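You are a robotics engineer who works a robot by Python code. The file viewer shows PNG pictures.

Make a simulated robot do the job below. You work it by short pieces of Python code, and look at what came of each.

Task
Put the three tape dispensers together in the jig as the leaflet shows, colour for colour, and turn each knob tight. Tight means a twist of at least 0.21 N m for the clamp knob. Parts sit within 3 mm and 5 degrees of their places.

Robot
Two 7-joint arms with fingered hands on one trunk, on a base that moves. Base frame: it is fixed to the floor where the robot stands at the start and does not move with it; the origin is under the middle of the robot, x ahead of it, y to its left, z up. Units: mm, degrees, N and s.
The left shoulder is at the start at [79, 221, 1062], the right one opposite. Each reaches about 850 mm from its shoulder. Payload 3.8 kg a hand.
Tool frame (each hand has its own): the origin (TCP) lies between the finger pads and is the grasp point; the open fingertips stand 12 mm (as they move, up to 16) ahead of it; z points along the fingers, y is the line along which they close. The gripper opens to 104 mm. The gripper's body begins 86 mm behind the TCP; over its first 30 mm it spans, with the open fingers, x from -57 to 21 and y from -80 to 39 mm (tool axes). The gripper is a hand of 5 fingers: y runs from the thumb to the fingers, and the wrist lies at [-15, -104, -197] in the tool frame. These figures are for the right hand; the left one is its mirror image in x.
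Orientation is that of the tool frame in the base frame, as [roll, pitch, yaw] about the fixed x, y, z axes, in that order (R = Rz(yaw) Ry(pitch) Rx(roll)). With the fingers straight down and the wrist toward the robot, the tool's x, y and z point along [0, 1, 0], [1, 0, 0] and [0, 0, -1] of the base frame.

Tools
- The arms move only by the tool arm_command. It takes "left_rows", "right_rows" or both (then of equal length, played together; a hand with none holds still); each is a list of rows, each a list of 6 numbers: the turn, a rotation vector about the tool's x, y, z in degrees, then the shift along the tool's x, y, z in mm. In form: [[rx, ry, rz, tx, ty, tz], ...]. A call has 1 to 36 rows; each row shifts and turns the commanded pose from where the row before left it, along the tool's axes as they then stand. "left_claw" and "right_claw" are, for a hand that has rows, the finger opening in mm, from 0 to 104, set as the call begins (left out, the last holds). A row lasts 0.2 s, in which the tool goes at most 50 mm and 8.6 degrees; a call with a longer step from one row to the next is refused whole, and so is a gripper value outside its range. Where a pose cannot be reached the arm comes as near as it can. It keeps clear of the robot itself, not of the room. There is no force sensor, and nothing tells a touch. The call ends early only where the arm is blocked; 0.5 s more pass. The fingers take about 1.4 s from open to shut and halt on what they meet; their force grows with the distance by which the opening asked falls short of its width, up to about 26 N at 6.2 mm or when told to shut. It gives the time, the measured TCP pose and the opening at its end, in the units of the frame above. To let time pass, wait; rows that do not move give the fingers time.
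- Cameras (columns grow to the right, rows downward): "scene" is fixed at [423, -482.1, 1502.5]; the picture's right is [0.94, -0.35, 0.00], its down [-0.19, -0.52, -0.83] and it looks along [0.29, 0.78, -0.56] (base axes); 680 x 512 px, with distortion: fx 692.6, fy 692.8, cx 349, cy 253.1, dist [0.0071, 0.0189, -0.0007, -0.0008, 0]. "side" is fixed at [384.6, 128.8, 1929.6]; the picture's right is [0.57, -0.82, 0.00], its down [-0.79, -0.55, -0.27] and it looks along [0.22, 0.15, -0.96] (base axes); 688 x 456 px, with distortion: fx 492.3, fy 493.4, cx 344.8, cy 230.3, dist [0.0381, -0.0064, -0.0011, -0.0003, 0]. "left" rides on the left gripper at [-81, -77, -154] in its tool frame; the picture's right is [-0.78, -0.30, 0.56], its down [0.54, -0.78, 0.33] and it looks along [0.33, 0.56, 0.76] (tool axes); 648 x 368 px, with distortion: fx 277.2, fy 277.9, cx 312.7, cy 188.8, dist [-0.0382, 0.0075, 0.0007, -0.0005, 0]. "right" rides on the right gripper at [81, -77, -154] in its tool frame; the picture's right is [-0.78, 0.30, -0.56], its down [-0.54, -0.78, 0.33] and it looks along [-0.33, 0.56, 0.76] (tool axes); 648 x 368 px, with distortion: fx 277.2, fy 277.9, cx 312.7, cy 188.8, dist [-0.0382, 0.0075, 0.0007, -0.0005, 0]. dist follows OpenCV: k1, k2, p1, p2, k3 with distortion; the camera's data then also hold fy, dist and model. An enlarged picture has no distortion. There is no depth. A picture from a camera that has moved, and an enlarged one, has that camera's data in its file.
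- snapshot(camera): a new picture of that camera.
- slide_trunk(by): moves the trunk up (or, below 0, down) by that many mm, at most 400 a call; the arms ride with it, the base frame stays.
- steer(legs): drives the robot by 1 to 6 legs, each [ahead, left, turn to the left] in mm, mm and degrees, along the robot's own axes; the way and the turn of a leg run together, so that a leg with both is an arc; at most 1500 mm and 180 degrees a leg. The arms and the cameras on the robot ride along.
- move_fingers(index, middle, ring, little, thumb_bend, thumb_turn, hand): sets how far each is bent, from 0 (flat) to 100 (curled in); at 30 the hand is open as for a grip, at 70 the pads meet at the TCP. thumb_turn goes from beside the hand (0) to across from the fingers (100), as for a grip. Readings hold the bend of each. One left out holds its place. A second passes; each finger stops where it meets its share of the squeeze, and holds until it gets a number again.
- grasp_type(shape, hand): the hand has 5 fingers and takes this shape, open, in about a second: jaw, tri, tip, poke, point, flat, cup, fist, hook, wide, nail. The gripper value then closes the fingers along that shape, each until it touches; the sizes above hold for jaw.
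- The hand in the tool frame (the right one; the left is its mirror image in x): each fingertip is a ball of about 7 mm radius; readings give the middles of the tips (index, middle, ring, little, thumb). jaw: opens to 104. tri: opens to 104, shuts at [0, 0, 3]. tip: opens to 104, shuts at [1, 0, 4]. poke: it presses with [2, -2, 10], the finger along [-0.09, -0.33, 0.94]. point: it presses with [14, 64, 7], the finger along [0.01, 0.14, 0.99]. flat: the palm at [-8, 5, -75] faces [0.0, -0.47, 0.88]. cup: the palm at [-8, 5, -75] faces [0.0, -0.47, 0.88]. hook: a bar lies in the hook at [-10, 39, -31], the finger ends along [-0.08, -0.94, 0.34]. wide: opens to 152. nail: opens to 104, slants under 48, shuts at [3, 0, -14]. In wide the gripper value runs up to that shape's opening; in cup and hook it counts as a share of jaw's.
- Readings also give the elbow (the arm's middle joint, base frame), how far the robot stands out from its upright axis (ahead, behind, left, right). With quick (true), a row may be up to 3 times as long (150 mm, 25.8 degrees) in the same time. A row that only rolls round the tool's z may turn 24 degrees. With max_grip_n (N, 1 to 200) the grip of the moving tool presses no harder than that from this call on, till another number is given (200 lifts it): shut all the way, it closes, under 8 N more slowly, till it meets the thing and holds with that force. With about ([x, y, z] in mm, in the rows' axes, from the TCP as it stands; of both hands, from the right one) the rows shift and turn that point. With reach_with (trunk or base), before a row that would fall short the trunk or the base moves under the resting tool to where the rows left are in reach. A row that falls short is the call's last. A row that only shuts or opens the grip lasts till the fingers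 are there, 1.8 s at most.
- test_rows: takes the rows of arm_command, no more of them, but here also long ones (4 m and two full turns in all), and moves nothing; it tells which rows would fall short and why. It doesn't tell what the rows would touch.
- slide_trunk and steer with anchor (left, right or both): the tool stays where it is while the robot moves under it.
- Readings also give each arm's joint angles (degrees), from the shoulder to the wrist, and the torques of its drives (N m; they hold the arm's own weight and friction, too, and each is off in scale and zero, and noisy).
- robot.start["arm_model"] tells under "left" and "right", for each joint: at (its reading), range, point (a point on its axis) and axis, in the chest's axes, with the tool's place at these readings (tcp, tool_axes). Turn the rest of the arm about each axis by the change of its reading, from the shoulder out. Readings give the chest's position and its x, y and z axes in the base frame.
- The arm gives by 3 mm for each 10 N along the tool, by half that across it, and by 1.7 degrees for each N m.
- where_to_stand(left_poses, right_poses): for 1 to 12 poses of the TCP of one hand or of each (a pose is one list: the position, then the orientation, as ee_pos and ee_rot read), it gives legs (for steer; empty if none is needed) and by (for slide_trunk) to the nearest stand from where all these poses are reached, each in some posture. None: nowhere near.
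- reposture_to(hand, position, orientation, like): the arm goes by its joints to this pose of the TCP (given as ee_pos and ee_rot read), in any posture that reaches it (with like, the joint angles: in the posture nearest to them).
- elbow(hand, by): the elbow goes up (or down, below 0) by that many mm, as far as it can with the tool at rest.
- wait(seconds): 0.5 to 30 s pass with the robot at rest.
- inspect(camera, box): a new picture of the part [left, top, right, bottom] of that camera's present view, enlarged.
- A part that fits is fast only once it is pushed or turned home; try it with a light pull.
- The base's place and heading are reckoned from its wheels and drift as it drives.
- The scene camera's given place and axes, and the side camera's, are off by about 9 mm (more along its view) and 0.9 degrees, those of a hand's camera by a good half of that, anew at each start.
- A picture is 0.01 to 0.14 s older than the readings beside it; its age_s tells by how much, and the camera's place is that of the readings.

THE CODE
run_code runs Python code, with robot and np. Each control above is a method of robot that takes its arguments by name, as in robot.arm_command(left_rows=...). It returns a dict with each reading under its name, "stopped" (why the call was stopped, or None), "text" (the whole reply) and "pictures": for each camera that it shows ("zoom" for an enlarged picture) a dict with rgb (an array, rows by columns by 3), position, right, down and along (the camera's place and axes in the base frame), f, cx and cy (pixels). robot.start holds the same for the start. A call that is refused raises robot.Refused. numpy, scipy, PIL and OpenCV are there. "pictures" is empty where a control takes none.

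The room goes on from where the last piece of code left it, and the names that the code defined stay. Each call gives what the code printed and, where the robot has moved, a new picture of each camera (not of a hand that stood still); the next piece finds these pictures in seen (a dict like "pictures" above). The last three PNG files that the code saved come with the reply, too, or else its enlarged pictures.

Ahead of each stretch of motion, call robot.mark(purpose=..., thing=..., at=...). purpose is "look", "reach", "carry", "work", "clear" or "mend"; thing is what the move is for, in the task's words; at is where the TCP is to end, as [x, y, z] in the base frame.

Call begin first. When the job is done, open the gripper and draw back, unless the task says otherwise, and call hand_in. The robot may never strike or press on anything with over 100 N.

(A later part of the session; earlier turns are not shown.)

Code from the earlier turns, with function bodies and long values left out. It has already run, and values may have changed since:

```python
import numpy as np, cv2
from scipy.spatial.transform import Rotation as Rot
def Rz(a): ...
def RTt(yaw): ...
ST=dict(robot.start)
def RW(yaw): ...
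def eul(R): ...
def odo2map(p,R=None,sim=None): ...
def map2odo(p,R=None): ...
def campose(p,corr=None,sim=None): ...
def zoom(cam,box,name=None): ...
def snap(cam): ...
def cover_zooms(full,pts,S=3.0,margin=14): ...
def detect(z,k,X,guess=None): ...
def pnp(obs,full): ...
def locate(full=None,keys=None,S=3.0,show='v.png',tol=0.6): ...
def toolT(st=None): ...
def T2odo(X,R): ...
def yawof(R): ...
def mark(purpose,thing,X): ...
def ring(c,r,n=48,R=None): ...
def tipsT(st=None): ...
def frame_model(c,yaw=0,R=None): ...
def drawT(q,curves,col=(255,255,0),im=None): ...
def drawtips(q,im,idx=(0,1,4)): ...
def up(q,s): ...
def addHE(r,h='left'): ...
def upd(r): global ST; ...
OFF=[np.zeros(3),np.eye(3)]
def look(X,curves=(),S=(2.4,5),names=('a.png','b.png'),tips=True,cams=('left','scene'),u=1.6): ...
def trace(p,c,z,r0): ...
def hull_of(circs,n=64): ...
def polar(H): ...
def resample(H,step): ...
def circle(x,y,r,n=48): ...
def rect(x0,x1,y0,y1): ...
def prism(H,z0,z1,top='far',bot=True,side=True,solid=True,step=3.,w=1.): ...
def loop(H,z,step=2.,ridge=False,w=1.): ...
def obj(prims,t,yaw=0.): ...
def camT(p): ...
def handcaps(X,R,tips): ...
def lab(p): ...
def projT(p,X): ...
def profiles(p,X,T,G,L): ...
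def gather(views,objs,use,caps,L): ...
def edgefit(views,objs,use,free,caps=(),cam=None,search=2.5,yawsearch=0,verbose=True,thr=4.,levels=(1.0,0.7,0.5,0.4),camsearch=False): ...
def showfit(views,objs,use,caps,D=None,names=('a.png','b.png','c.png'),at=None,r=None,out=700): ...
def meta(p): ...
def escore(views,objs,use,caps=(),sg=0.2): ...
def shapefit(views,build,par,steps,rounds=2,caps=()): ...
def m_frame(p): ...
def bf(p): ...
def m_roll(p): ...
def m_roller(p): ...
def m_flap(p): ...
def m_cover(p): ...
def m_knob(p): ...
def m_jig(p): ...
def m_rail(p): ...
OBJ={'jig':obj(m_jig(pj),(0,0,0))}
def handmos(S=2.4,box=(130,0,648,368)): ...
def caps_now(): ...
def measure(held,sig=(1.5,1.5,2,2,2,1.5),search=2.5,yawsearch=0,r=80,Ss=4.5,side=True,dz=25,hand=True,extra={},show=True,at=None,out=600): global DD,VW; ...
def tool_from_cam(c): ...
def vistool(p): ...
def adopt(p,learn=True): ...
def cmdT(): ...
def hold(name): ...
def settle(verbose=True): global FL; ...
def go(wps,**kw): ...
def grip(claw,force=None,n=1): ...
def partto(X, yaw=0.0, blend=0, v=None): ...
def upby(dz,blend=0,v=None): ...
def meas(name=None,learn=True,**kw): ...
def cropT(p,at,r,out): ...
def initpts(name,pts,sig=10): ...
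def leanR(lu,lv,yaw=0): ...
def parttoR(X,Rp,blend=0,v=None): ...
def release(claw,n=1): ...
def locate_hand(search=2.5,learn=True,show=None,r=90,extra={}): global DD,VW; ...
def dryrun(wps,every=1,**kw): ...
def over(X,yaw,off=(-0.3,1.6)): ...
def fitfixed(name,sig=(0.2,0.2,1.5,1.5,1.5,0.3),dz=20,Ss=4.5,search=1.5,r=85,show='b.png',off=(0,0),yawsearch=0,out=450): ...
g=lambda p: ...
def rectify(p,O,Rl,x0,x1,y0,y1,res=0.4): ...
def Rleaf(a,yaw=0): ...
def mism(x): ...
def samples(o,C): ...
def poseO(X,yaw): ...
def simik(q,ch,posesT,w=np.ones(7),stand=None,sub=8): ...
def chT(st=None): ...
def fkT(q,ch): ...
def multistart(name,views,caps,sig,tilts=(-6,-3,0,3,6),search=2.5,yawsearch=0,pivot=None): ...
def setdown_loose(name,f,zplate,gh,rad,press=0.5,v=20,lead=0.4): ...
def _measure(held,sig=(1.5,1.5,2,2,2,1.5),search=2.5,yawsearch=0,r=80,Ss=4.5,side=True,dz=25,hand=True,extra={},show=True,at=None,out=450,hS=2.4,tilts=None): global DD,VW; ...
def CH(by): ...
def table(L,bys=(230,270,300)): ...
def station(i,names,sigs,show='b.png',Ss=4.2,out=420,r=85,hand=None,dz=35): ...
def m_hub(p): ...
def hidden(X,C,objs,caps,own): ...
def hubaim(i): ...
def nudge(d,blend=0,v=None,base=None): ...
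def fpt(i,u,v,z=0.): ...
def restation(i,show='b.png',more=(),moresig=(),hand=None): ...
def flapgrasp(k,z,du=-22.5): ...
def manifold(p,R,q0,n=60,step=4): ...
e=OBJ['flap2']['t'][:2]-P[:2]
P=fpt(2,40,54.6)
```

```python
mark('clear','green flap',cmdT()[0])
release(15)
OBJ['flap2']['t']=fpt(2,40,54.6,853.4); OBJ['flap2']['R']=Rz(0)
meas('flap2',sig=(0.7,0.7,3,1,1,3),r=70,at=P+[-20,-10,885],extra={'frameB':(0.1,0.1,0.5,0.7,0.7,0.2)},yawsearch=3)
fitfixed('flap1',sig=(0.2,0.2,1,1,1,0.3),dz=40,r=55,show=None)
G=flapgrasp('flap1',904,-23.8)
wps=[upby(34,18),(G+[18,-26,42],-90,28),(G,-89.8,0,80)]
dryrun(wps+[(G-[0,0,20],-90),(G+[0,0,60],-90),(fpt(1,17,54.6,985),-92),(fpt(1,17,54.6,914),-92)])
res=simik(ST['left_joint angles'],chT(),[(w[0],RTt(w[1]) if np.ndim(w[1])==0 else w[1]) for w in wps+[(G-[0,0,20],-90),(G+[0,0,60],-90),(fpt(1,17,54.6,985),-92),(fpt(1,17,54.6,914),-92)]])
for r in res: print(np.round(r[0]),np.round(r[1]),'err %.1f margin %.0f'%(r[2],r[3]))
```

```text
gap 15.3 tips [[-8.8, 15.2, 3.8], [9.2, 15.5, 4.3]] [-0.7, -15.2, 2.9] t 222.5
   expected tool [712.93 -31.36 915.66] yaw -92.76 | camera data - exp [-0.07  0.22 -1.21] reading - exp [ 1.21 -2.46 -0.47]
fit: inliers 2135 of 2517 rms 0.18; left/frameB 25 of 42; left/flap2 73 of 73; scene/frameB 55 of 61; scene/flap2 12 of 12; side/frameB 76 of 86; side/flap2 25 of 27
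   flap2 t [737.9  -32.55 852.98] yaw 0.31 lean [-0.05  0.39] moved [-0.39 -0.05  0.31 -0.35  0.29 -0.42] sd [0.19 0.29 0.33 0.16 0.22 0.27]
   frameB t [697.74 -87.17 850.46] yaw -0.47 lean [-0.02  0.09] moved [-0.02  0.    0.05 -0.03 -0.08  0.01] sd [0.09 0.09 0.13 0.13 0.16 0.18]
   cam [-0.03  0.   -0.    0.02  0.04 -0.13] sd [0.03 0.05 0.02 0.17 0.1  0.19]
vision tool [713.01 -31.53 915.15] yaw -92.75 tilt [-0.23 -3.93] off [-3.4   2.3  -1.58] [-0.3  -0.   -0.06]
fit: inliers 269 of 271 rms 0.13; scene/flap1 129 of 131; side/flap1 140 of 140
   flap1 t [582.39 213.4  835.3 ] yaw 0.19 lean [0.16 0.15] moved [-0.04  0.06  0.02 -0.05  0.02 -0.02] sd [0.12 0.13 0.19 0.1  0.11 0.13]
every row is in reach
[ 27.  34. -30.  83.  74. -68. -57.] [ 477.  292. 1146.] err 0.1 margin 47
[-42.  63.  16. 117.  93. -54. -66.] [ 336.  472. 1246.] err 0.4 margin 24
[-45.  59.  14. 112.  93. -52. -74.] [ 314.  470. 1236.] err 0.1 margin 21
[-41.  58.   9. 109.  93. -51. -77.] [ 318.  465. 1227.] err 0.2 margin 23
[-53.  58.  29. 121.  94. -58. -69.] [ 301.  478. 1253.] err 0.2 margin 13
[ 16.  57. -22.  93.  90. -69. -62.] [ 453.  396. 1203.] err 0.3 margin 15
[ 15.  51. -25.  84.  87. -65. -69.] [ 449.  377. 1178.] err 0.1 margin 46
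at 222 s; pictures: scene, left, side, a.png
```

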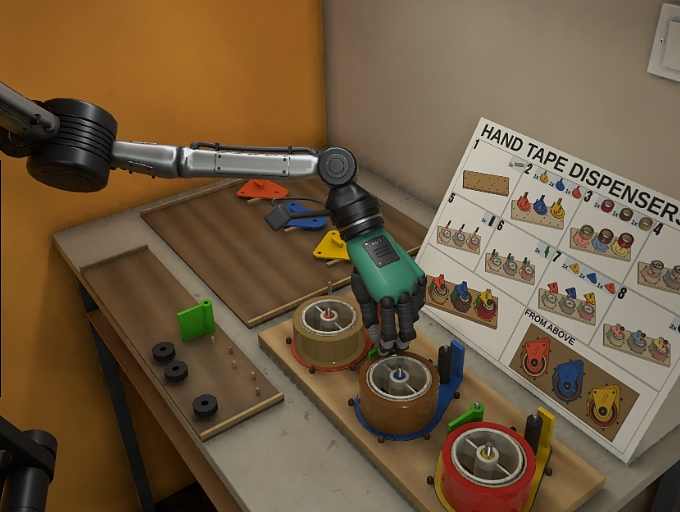

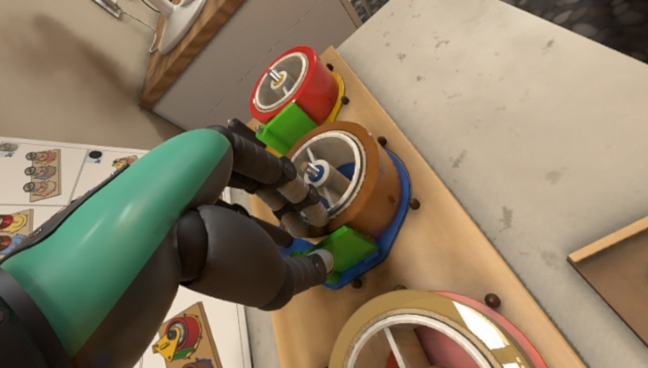

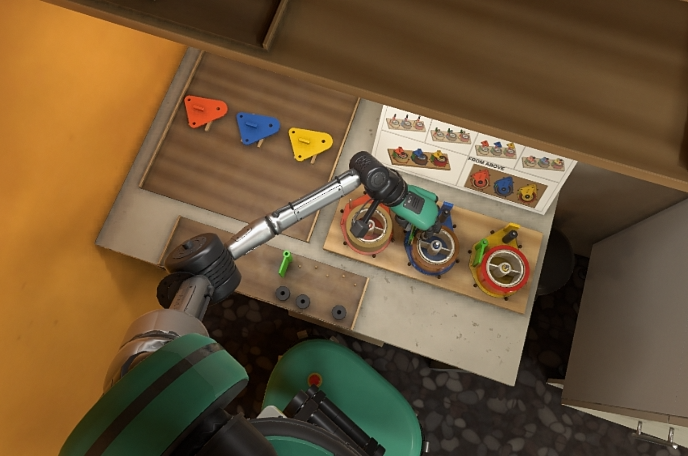

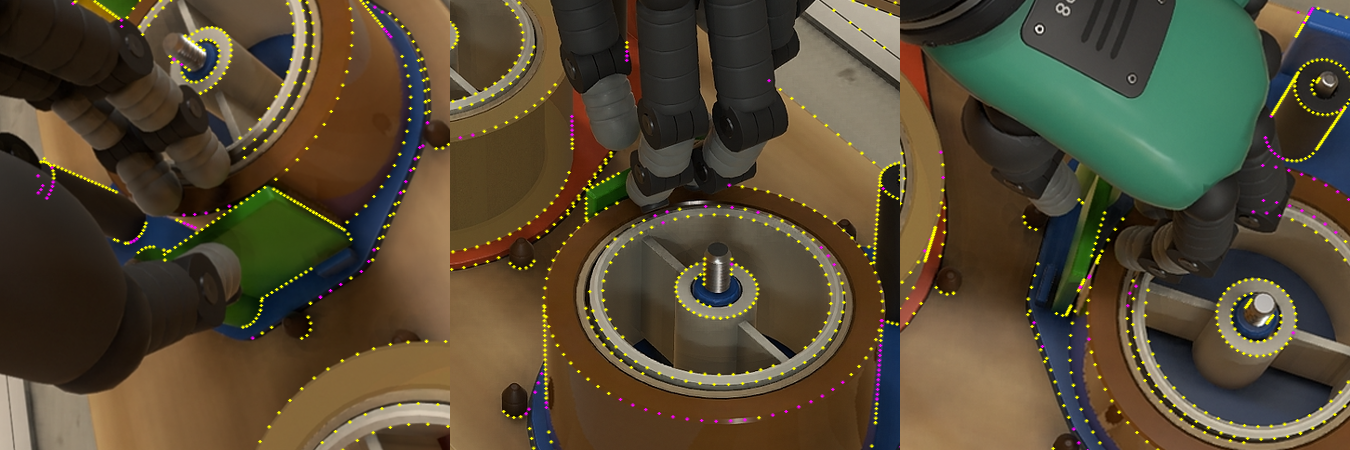

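```python
mark('reach','green flap',flapgrasp('flap1',884.5,-23.8))
OFF[0]=np.array([-2.9,2.0,-1.5]); OFF[1]=Rot.from_rotvec(np.radians([-0.2,0.0,-0.25])).as_matrix()
wps=[upby(34,18),(G+[18,-26,42],-90,28),(G,-89.8,0,80)]
go(wps,claw=26)
meas('flap1',sig=(0.2,0.2,0.5,0.5,0.5,0.3),r=60,at=flapgrasp('flap1',875))
X,R=toolT(); print('grasp pt in tool',R.T@(flapgrasp('flap1',885,-23.8)-X))
restation(2,'b.png',more=['flap2'],moresig=[(0.5,0.5,2,1,1,1)])
```

```text
rows 11 t 225.1 meas-cmd [ 0.43  2.07 -1.61] [-0.2  -0.   -0.16] gap 26.4 q [-44.2, 58.7, 13.6, 111.9, 92.6, -52.3, -74.3] elbow [166.3, 542.9, 1236.0]
   elbowT [ 316.  471. 1235.]
   expected tool [558.59 213.32 904.  ] yaw -89.80 | camera data - exp [ 2.05 -0.66 -0.09] reading - exp [ 3.22 -0.88 -0.11]
fit: inliers 1251 of 1691 rms 0.20; left/flap1 89 of 91; scene/flap1 77 of 88; side/flap1 37 of 38
   flap1 t [582.53 213.53 835.47] yaw -0.13 lean [0.22 0.17] moved [-0.02  0.06 -0.32  0.15  0.12  0.18] sd [0.13 0.15 0.21 0.1  0.13 0.13]
   cam [-0.03  0.01  0.01 -0.03  0.03 -0.19] sd [0.03 0.04 0.01 0.17 0.13 0.23]
vision tool [559.83 214.27 904.32] yaw -89.70 tilt [ 0.11 -0.15] off [-1.98  3.26 -1.18] [-0.31 -0.15 -0.15]
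grasp pt in tool [-1.14  0.63 19.32]
fit: inliers 1755 of 1985 rms 0.17; scene/frameB 82 of 98; scene/rollBrown 135 of 164; scene/hub2 126 of 134; scene/rol2 83 of 84; scene/flap2 42 of 44; side/frameB 114 of 128; side/rollBrown 121 of 163; side/hub2 156 of 165; side/rol2 97 of 102; side/flap2 134 of 138
   frameB t [697.78 -87.05 850.43] yaw -0.33 lean [-0.03  0.09] moved [ 0.   -0.02  0.14  0.04  0.12 -0.02] sd [0.09 0.09 0.12 0.1  0.14 0.16]
   rollBrown t [696.68 -87.01 853.6 ] yaw 0.00 lean [-0.14  0.53] moved [-0.08 -0.    0.    0.09  0.01  0.01] sd [0.14 0.13 0.01 0.11 0.12 0.14]
   hub2 t [697.38 -87.3  856.18] yaw -90.43 lean [0.02 0.  ] moved [ 0.02  0.   -0.    0.1   0.12 -0.12] sd [0.15 0.16 0.48 0.15 0.13 0.1 ]
   rol2 t [773.79 -87.63 853.24] yaw -35.01 lean [0.16 0.09] moved [-0.04  0.03  0.    0.12 -0.32 -0.01] sd [0.16 0.2  0.01 0.14 0.09 0.16]
   flap2 t [737.82 -32.29 853.11] yaw 0.46 lean [-0.01  0.09] moved [ 0.3   0.04  0.16 -0.09  0.26  0.13] sd [0.16 0.27 0.17 0.19 0.1  0.21]
at 225 s; pictures: scene, left, side, a.png, b.png
```

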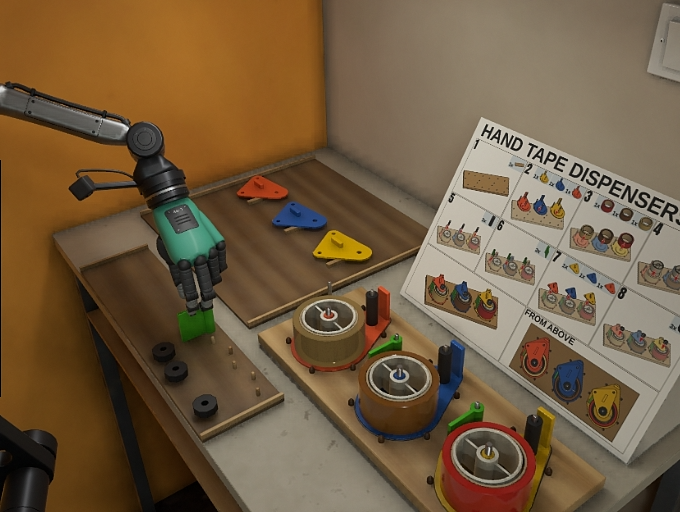

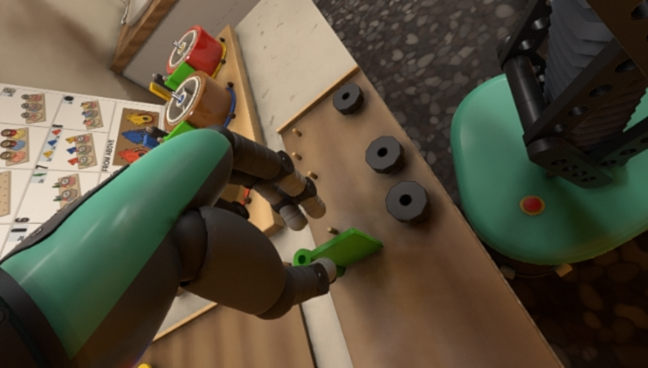

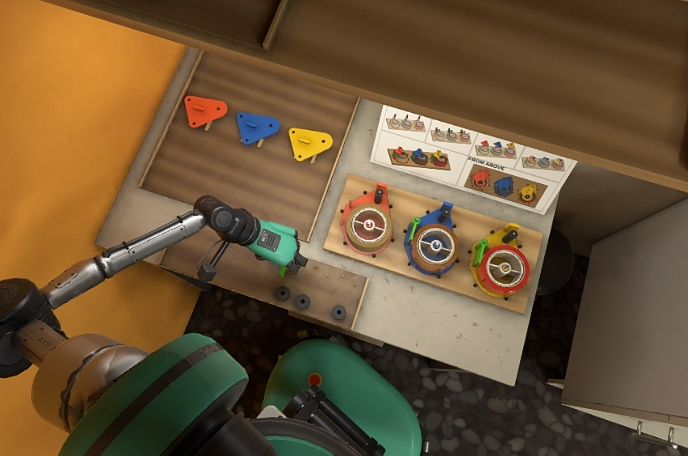

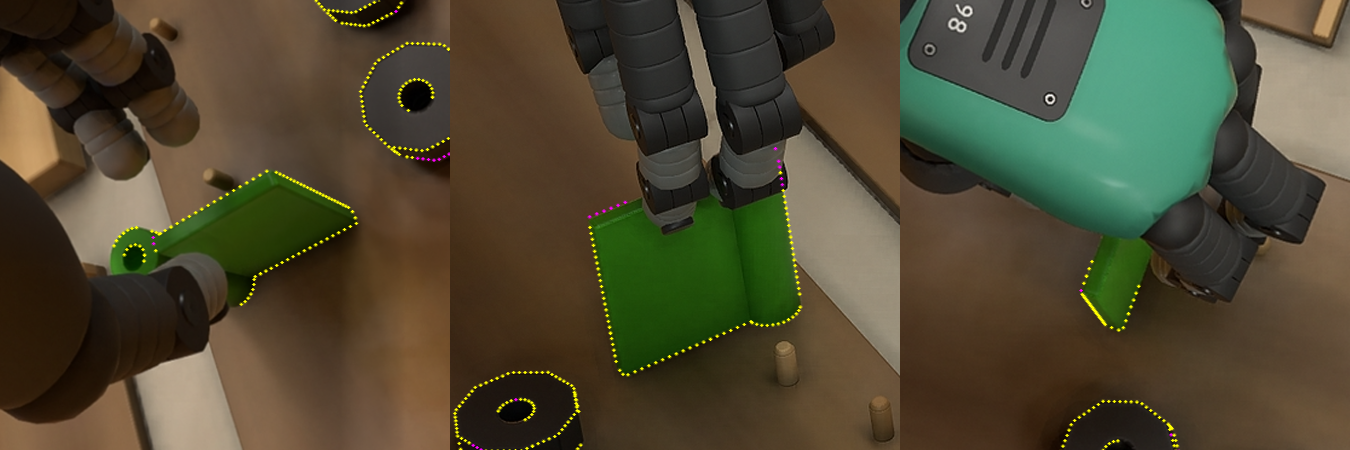

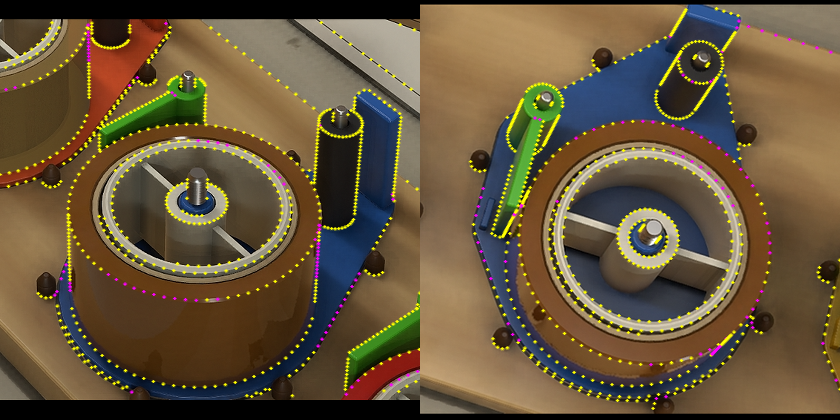

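```python
G=flapgrasp('flap1',884.3,-23.6)
go([(G+[0,0.5,0],-89.9,0,55)],claw=20)
grip(0,10)
meas('flap1',sig=(2.5,2.5,2.5,1.5,1.5,0.7),r=60,at=flapgrasp('flap1',870),tilts=(-2,0,2)); hold('flap1')
```

```text
rows 2 t 226.0 meas-cmd [0.74 2.1  0.4 ] [-0.01  0.25 -0.06] gap 21.3 q [-40.7, 58.3, 9.0, 109.0, 92.0, -51.5, -75.6] elbow [171.0, 539.0, 1224.7]
   elbowT [ 320.  466. 1224.]
   expected tool [558.93 214.08 884.3 ] yaw -89.90 | camera data - exp [ 1.85  0.19 -1.53] reading - exp [ 2.28 -1.88  1.59]
gap 2.0 tips [[-8.7, 7.3, 4.2], [7.6, 8.0, 3.8]] [0.6, -7.2, 2.8] t 227.3
   expected tool [558.93 214.08 884.3 ] yaw -89.90 | camera data - exp [ 0.28 -1.26  0.22] reading - exp [ 1.72 -1.29 -0.11]
fit: inliers 1301 of 1755 rms 0.20; left/flap1 72 of 74; scene/flap1 75 of 86; side/flap1 31 of 35
   flap1 t [582.07 213.94 835.65] yaw -2.07 lean [ 0.61 -1.45] moved [-0.24 -0.34 -0.27  0.06 -0.18  0.24] sd [0.21 0.23 0.27 0.12 0.16 0.15]
   cam [-0.02  0.    0.01 -0.03  0.01 -0.13] sd [0.03 0.04 0.01 0.14 0.13 0.21]
vision tool [558.33 214.34 885.09] yaw -89.74 tilt [-0.37  0.24] off [-2.63  3.34 -0.39] [-0.18  0.27  0.01]
in hand [24.06  0.72 49.29]
at 227 s; pictures: scene, left, side, a.png
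```

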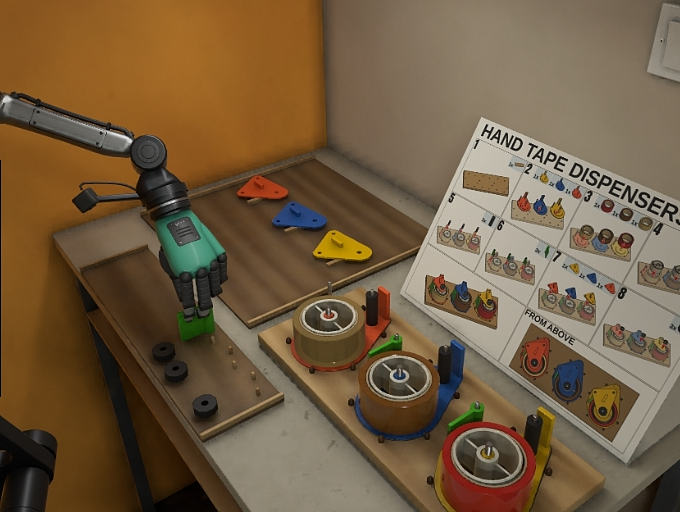

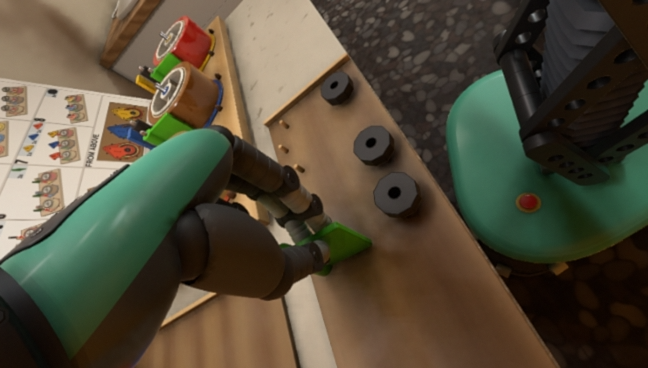

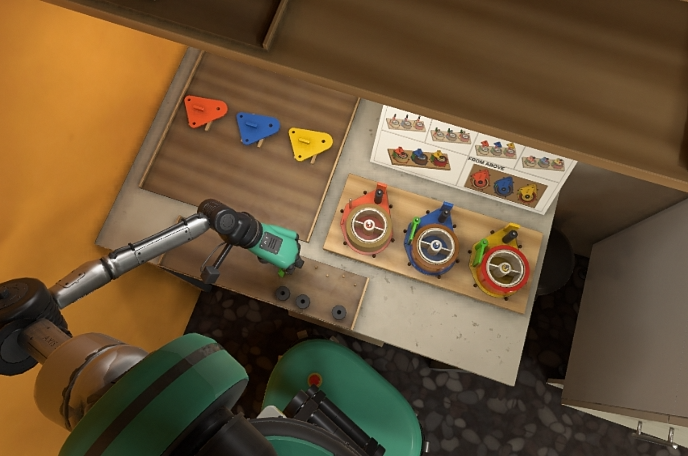

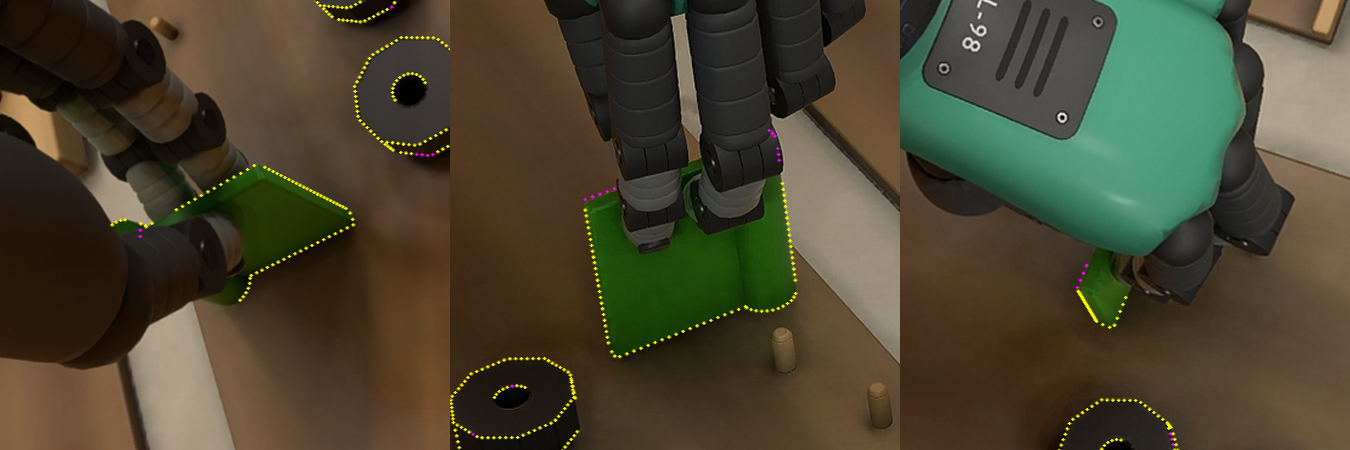

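```python
H=OBJ['flap1']['t'].copy(); P=fpt(1,40,54.6); FY=-0.5
mark('carry','green flap',partto([P[0],P[1],865.5],FY)[0])
OFF[0]=np.array([-2.3,2.4,-1.0]); OFF[1]=Rot.from_rotvec(np.radians([-0.2,0.15,-0.15])).as_matrix()
wps=[upby(50,22),partto([H[0]+45,H[1]-25,930],FY,35),partto([P[0]-14,P[1]+8,934],FY,14),partto([P[0],P[1],918.5],FY,0,60)]
dryrun(wps+[partto([P[0],P[1],866],FY)])
go(wps)
meas(tilts=(-4,-2,0,2,4),sig=(3,3,3,2,2,1.5),r=60,at=P+[-20,0,930],yawsearch=4,extra={'frameR':(0.1,0.1,0.5,0.5,0.5,0.2)})
P=fpt(1,40,54.6); print('aim',P,'err',OBJ['flap1']['t'][:2]-P[:2],ST['left_fingertips'])
```

```text
every row is in reach
rows 9 t 229.5 meas-cmd [-1.76 -1.   -1.27] [ 0.14  0.09 -0.39] gap 1.8 q [12.4, 55.3, -19.7, 93.3, 87.9, -65.7, -60.0] elbow [309.9, 508.7, 1193.3]
   elbowT [ 444.  397. 1192.]
   expected tool [711.25 118.61 967.66] yaw -88.17 | camera data - exp [-0.15 -2.11  0.92] reading - exp [-0.45 -3.41 -0.27]
fit: inliers 2485 of 3096 rms 0.18; left/frameR 101 of 113; left/flap1 63 of 68; scene/frameR 81 of 85; scene/flap1 71 of 81; side/frameR 83 of 106; side/flap1 44 of 45
   flap1 t [735.32 118.18 919.69] yaw 0.84 lean [-0.56 -1.49] moved [-0.03 -0.01 -0.02 -0.02 -0.05  0.04] sd [0.18 0.28 0.24 0.14 0.16 0.16]
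   frameR t [695.68  63.17 850.49] yaw -0.00 lean [0.05 0.06] moved [-0.    0.   -0.04  0.1   0.17  0.  ] sd [0.09 0.09 0.11 0.1  0.11 0.17]
   cam [-0.02  0.01  0.    0.02  0.   -0.17] sd [0.02 0.03 0.01 0.15 0.09 0.13]
vision tool [710.61 117.34 967.78] yaw -88.35 tilt [ 0.28 -1.17] off [-2.55  1.01 -0.88] [-0.17  0.15 -0.32]
in hand [24.52 -1.11 48.18]
aim [735.69 117.77   0.  ] err [-0.36  0.41] [[-7.5, 7.5, 4.0], [9.1, 6.6, 3.1], [24.7, -3.7, -65.7], [36.9, -6.1, -71.0], [0.6, -7.2, 2.8]]
at 230 s; pictures: scene, left, side, a.png
```

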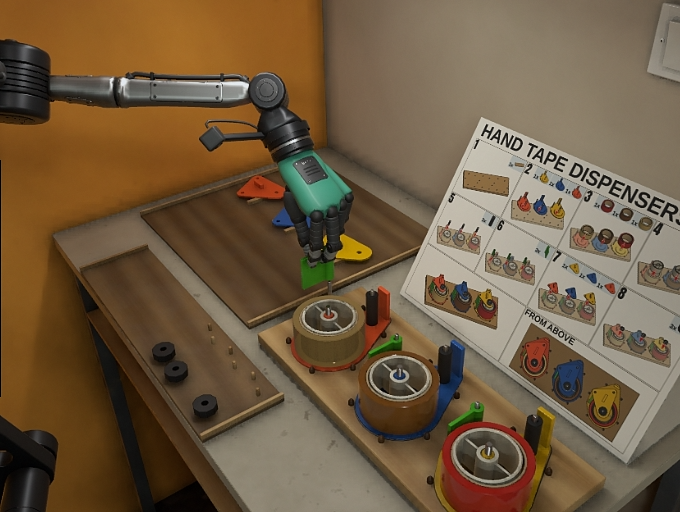

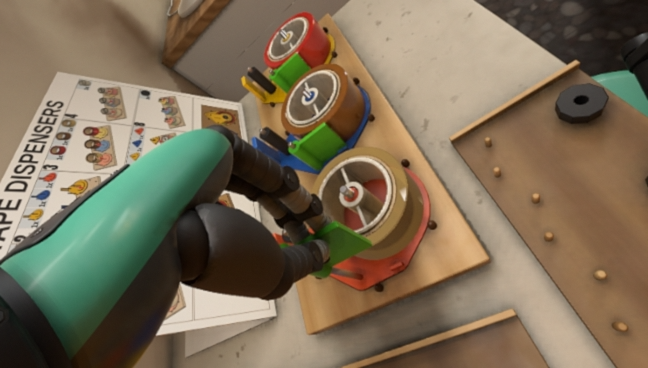

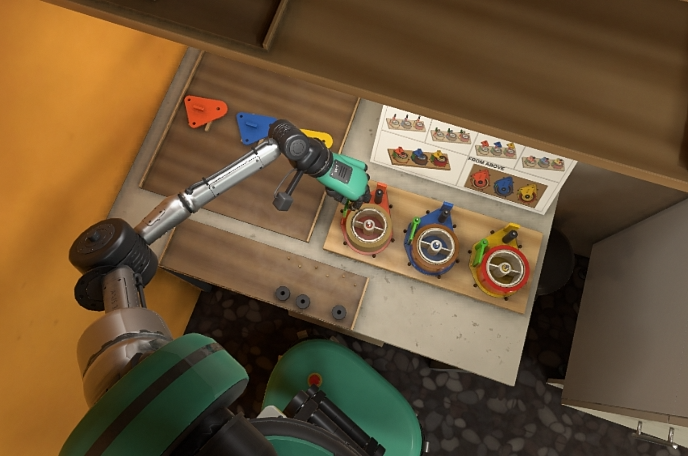

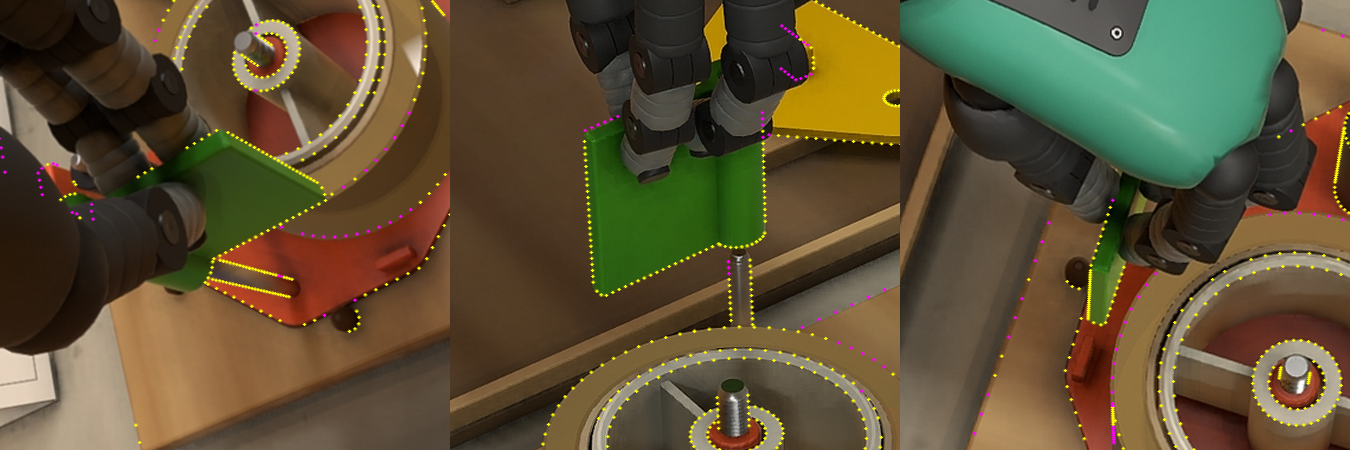

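```python
go([partto([P[0]-0.2,P[1]-0.4,914.8],0.4,0,25)])
meas(sig=(1.5,1.5,2,1.5,1.5,1.5),r=60,at=P+[-20,0,925])
print('aim',P,'err',OBJ['flap1']['t'][:2]-P[:2],ST['left_fingertips'])
```

```text
rows 2 t 230.3 meas-cmd [-0.39  1.41 -1.82] [ 0.12  0.08 -0.34] gap 1.8 q [12.1, 54.5, -19.2, 91.2, 89.8, -66.0, -63.0] elbow [308.4, 507.6, 1191.0]
   elbowT [ 443.  397. 1190.]
   expected tool [711.25 117.98 963.13] yaw -88.77 | camera data - exp [ 0.28  0.99 -1.01] reading - exp [ 2.18 -0.23 -0.94]
fit: inliers 2422 of 3021 rms 0.18; left/flap1 67 of 68; scene/flap1 71 of 82; side/flap1 42 of 42
   flap1 t [736.24 118.79 913.94] yaw 0.14 lean [-0.05 -0.13] moved [ 0.13 -0.05 -0.26  0.76  1.43 -0.86] sd [0.18 0.25 0.22 0.14 0.14 0.15]
   cam [-0.02  0.01  0.    0.05  0.03 -0.09] sd [0.02 0.03 0.01 0.15 0.08 0.13]
vision tool [711.89 119.5  962.32] yaw -88.82 tilt [-0.19 -2.64] off [-2.37  2.66 -1.68] [-0.11  0.05 -0.36]
in hand [24.54 -1.01 48.29]
aim [735.69 117.77   0.  ] err [0.56 1.03] [[-7.5, 7.5, 4.0], [9.1, 6.6, 3.1], [24.7, -3.7, -65.7], [36.9, -6.1, -71.0], [0.6, -7.2, 2.8]]
at 230 s; pictures: scene, left, side, a.png
```

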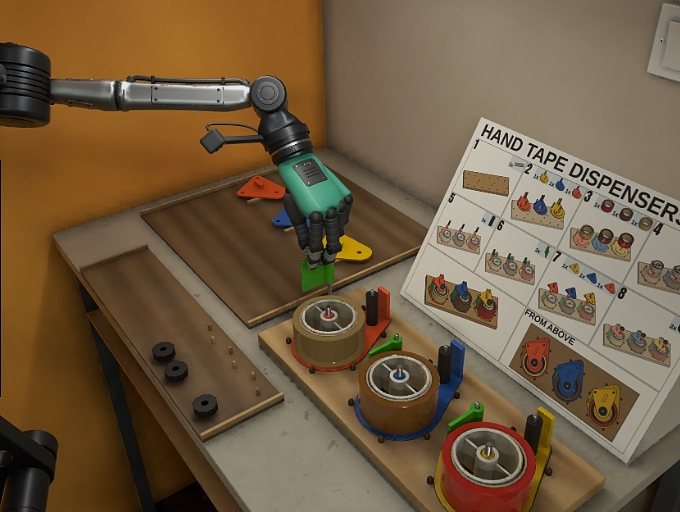

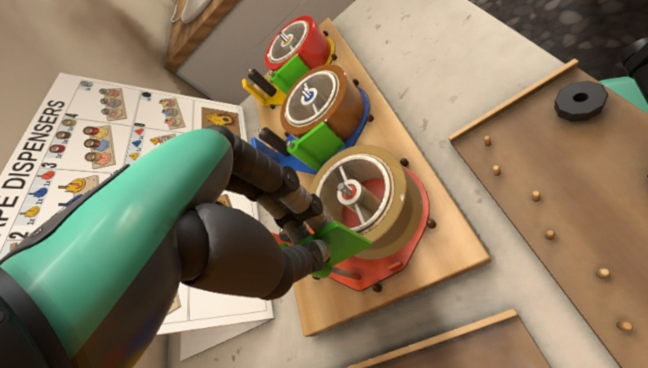

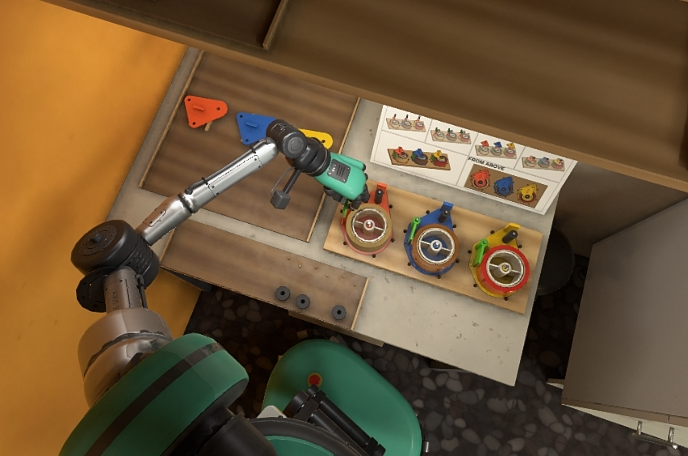

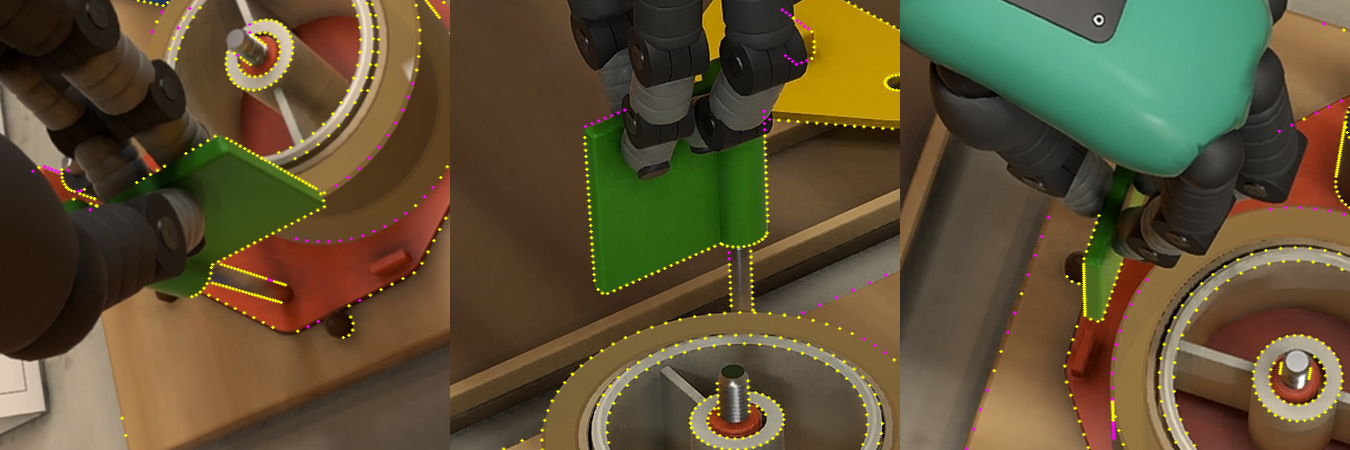

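```python
e=OBJ['flap1']['t'][:2]-P[:2]
go([nudge([-0.8*e[0],-0.85*e[1],-0.7],0,10),nudge([-0.8*e[0],-0.85*e[1],-7],0,16)])
meas(sig=(1.5,1.5,2,1.5,1.5,2.5),r=60,at=P+[-20,0,920])
print('aim',P,'err',OBJ['flap1']['t'][:2]-P[:2],ST['left_fingertips'])
```

```text
rows 2 t 231.2 meas-cmd [ 0.79 -0.03 -2.42] [ 0.12  0.08 -0.24] gap 1.8 q [12.3, 53.7, -19.7, 90.4, 89.4, -65.6, -63.6] elbow [308.8, 503.1, 1189.2]
   elbowT [ 442.  392. 1188.]
   expected tool [711.44 118.63 955.32] yaw -88.82 | camera data - exp [ 0.89 -1.19  0.32] reading - exp [ 2.27 -3.46 -0.74]
fit: inliers 2433 of 3019 rms 0.19; left/flap1 58 of 60; scene/flap1 72 of 84; side/flap1 43 of 44
   flap1 t [736.31 117.44 907.1 ] yaw 0.40 lean [ 0.05 -0.31] moved [ 0.18  0.09  0.26  0.51 -0.48  0.16] sd [0.18 0.27 0.24 0.14 0.16 0.16]
   cam [-0.01 -0.    0.   -0.02  0.01 -0.05] sd [0.02 0.03 0.01 0.14 0.08 0.12]
vision tool [712.06 117.88 955.5 ] yaw -88.79 tilt [-0.2  -2.69] off [-1.56  2.11 -1.51] [-0.16  0.05 -0.33]
in hand [24.45 -1.31 48.28]
aim [735.69 117.77   0.  ] err [ 0.62 -0.33] [[-9.0, 6.7, 4.0], [9.1, 6.6, 3.1], [24.7, -3.7, -65.7], [36.9, -6.1, -71.0], [0.6, -7.2, 2.8]]
at 231 s; pictures: scene, left, side, a.png
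```

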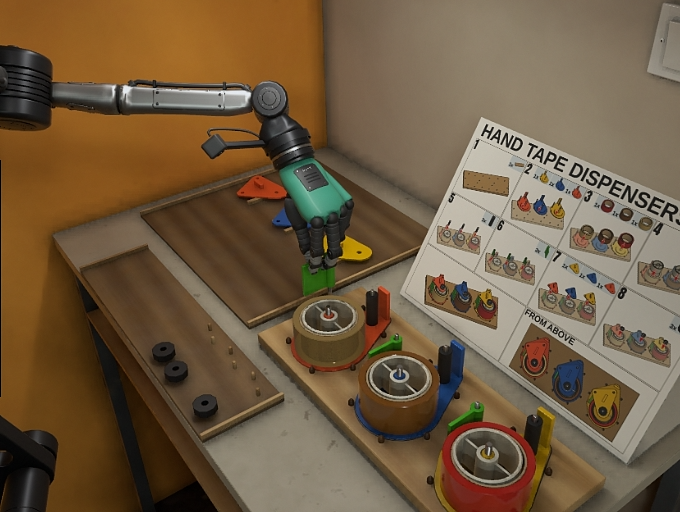

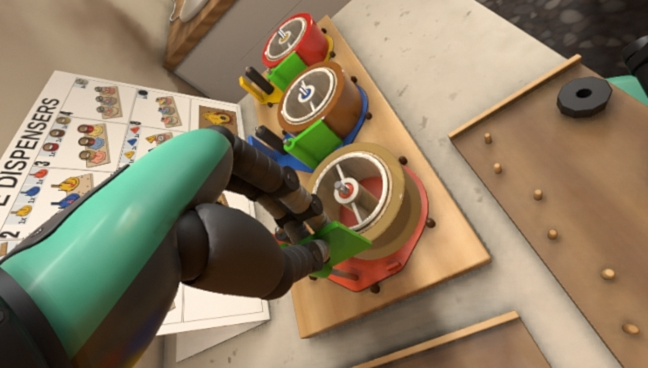

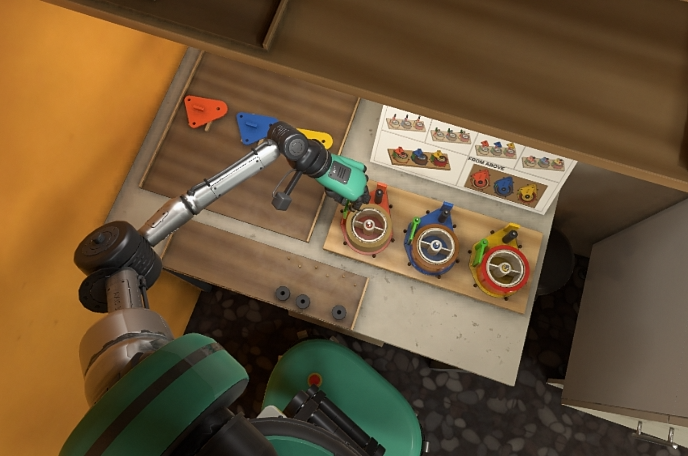

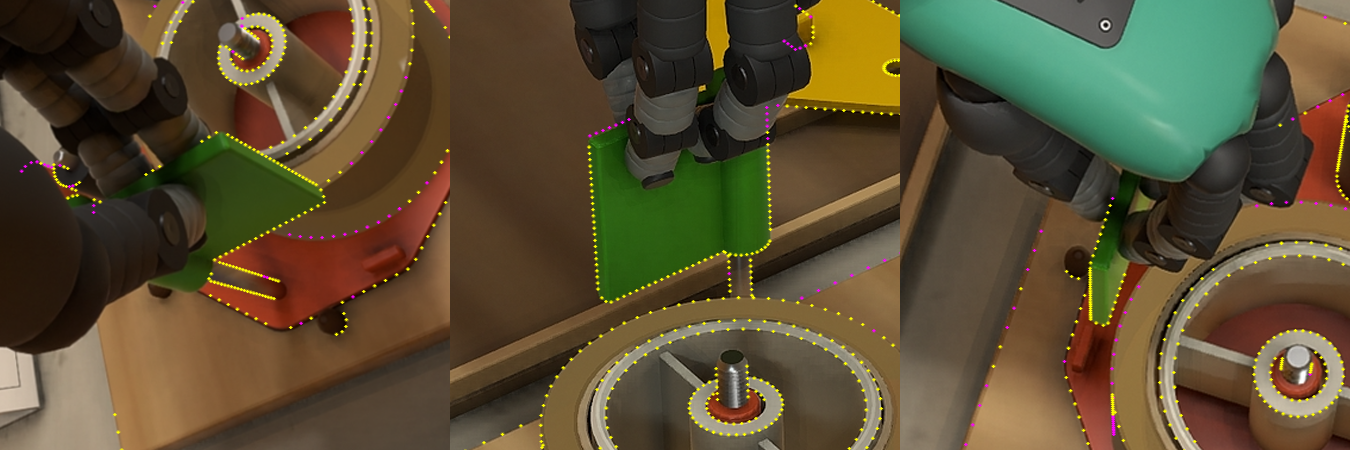

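```python
go([partto([P[0]+0.5,P[1]-0.1,897],0.6,0,30),partto([P[0]+0.7,P[1]-0.1,865.5],0.7,0,42)])
ex={'frameR':(0.1,0.1,0.5,0.7,0.7,0.2),'rollTan':(0.3,0.3,0.01,1,1,0.3),'hub1':(0.2,0.2,0.5,1,1,0.3)}
meas(sig=(1.5,1.5,3,1.5,1.5,2.5),r=70,at=P+[-20,-10,890],extra=ex,yawsearch=3)
P=fpt(1,40,54.6); rel=yawof2=np.degrees(np.arctan2(OBJ['flap1']['R'][1,0],OBJ['flap1']['R'][0,0])-np.arctan2(OBJ['frameR']['R'][1,0],OBJ['frameR']['R'][0,0]))
print('aim',P,'err',OBJ['flap1']['t'][:2]-P[:2],'rel yaw',rel)
if 0.2<rel<2.5 and OBJ['flap1']['t'][2]<869:
    mark('clear','green flap',cmdT()[0])
    release(15)
    OBJ['flap1']['t']=fpt(1,40,54.6,853.3); OBJ['flap1']['R']=Rz(0.5)
    meas('flap1',sig=(0.7,0.7,3,1,1,3),r=70,at=P+[-20,-10,885],extra={'frameR':(0.1,0.1,0.5,0.7,0.7,0.2)},yawsearch=3)
```

```text
rows 3 t 232.1 meas-cmd [ 0.26  0.31 -1.1 ] [ 0.44  0.13 -0.24] gap 1.8 q [11.8, 50.1, -21.3, 84.9, 88.0, -63.0, -68.0] elbow [309.0, 489.5, 1172.9]
   elbowT [ 438.  379. 1172.]
   expected tool [712.1  118.25 913.88] yaw -88.50 | camera data - exp [-0.82 -0.41 -1.2 ] reading - exp [ 1.23 -2.24  0.4 ]
fit: inliers 2320 of 2895 rms 0.18; left/frameR 45 of 46; left/rollTan 98 of 102; left/hub1 122 of 122; left/flap1 63 of 66; scene/frameR 78 of 79; scene/rollTan 92 of 130; scene/hub1 150 of 150; scene/flap1 18 of 25; side/frameR 94 of 119; side/rollTan 89 of 137; side/hub1 151 of 154; side/flap1 36 of 36
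   flap1 t [735.93 117.98 865.29] yaw 0.69 lean [-0.31 -0.31] moved [ 0.31 -0.31 -0.01 -0.46  0.32 -0.21] sd [0.19 0.36 0.36 0.2  0.26 0.31]
   frameR t [695.68  62.92 850.46] yaw -0.01 lean [0.06 0.07] moved [-0.01  0.   -0.01 -0.01 -0.25 -0.03] sd [0.09 0.09 0.1  0.11 0.1  0.14]
   rollTan t [695.73  62.63 853.41] yaw 0.00 lean [-0.16  0.39] moved [-0.05  0.    0.    0.19  0.4  -0.33] sd [0.14 0.14 0.01 0.1  0.11 0.11]
   hub1 t [696.04  62.28 856.02] yaw -90.03 lean [ 0.   -0.01] moved [-0.04  0.01  0.02  0.05 -0.08 -0.02] sd [0.12 0.14 0.48 0.12 0.11 0.07]
   cam [-0.02  0.    0.02 -0.1   0.04 -0.13] sd [0.02 0.03 0.01 0.14 0.09 0.13]
vision tool [711.46 118.4  914.17] yaw -88.28 tilt [-0.24 -2.67] off [-2.22  2.07 -1.22] [ 0.12  0.25 -0.12]
in hand [24.72 -1.12 48.74]
aim [735.69 117.51   0.  ] err [0.24 0.47] rel yaw 0.696323144626073
gap 13.6 tips [[-8.9, 13.8, 3.7], [8.9, 13.6, 3.6]] [-0.7, -14.9, 2.4] t 233.6
   expected tool [711.46 118.4  914.17] yaw -88.28 | camera data - exp [-0.15 -0.7  -1.5 ] reading - exp [ 1.85 -2.48  0.02]
fit: inliers 2306 of 2892 rms 0.18; left/frameR 47 of 48; left/flap1 70 of 72; scene/frameR 81 of 83; scene/flap1 10 of 12; side/frameR 97 of 124; side/flap1 39 of 39
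   flap1 t [735.87 117.95 852.83] yaw 2.48 lean [-0.14  0.27] moved [-0.27 -0.14  1.98  0.19  0.44 -0.47] sd [0.19 0.3  0.33 0.18 0.22 0.26]
   frameR t [695.71  62.91 850.43] yaw 0.02 lean [0.06 0.08] moved [-0.01  0.    0.03  0.03 -0.01 -0.03] sd [0.09 0.09 0.1  0.11 0.1  0.14]
   cam [-0.    0.    0.    0.   -0.01 -0.02] sd [0.02 0.03 0.01 0.13 0.08 0.12]
vision tool [711.48 118.24 914.11] yaw -88.29 tilt [-0.16 -2.65] off [-2.15  1.93 -1.28] [ 0.16  0.18 -0.13]
at 234 s; pictures: scene, left, side, a.png
```

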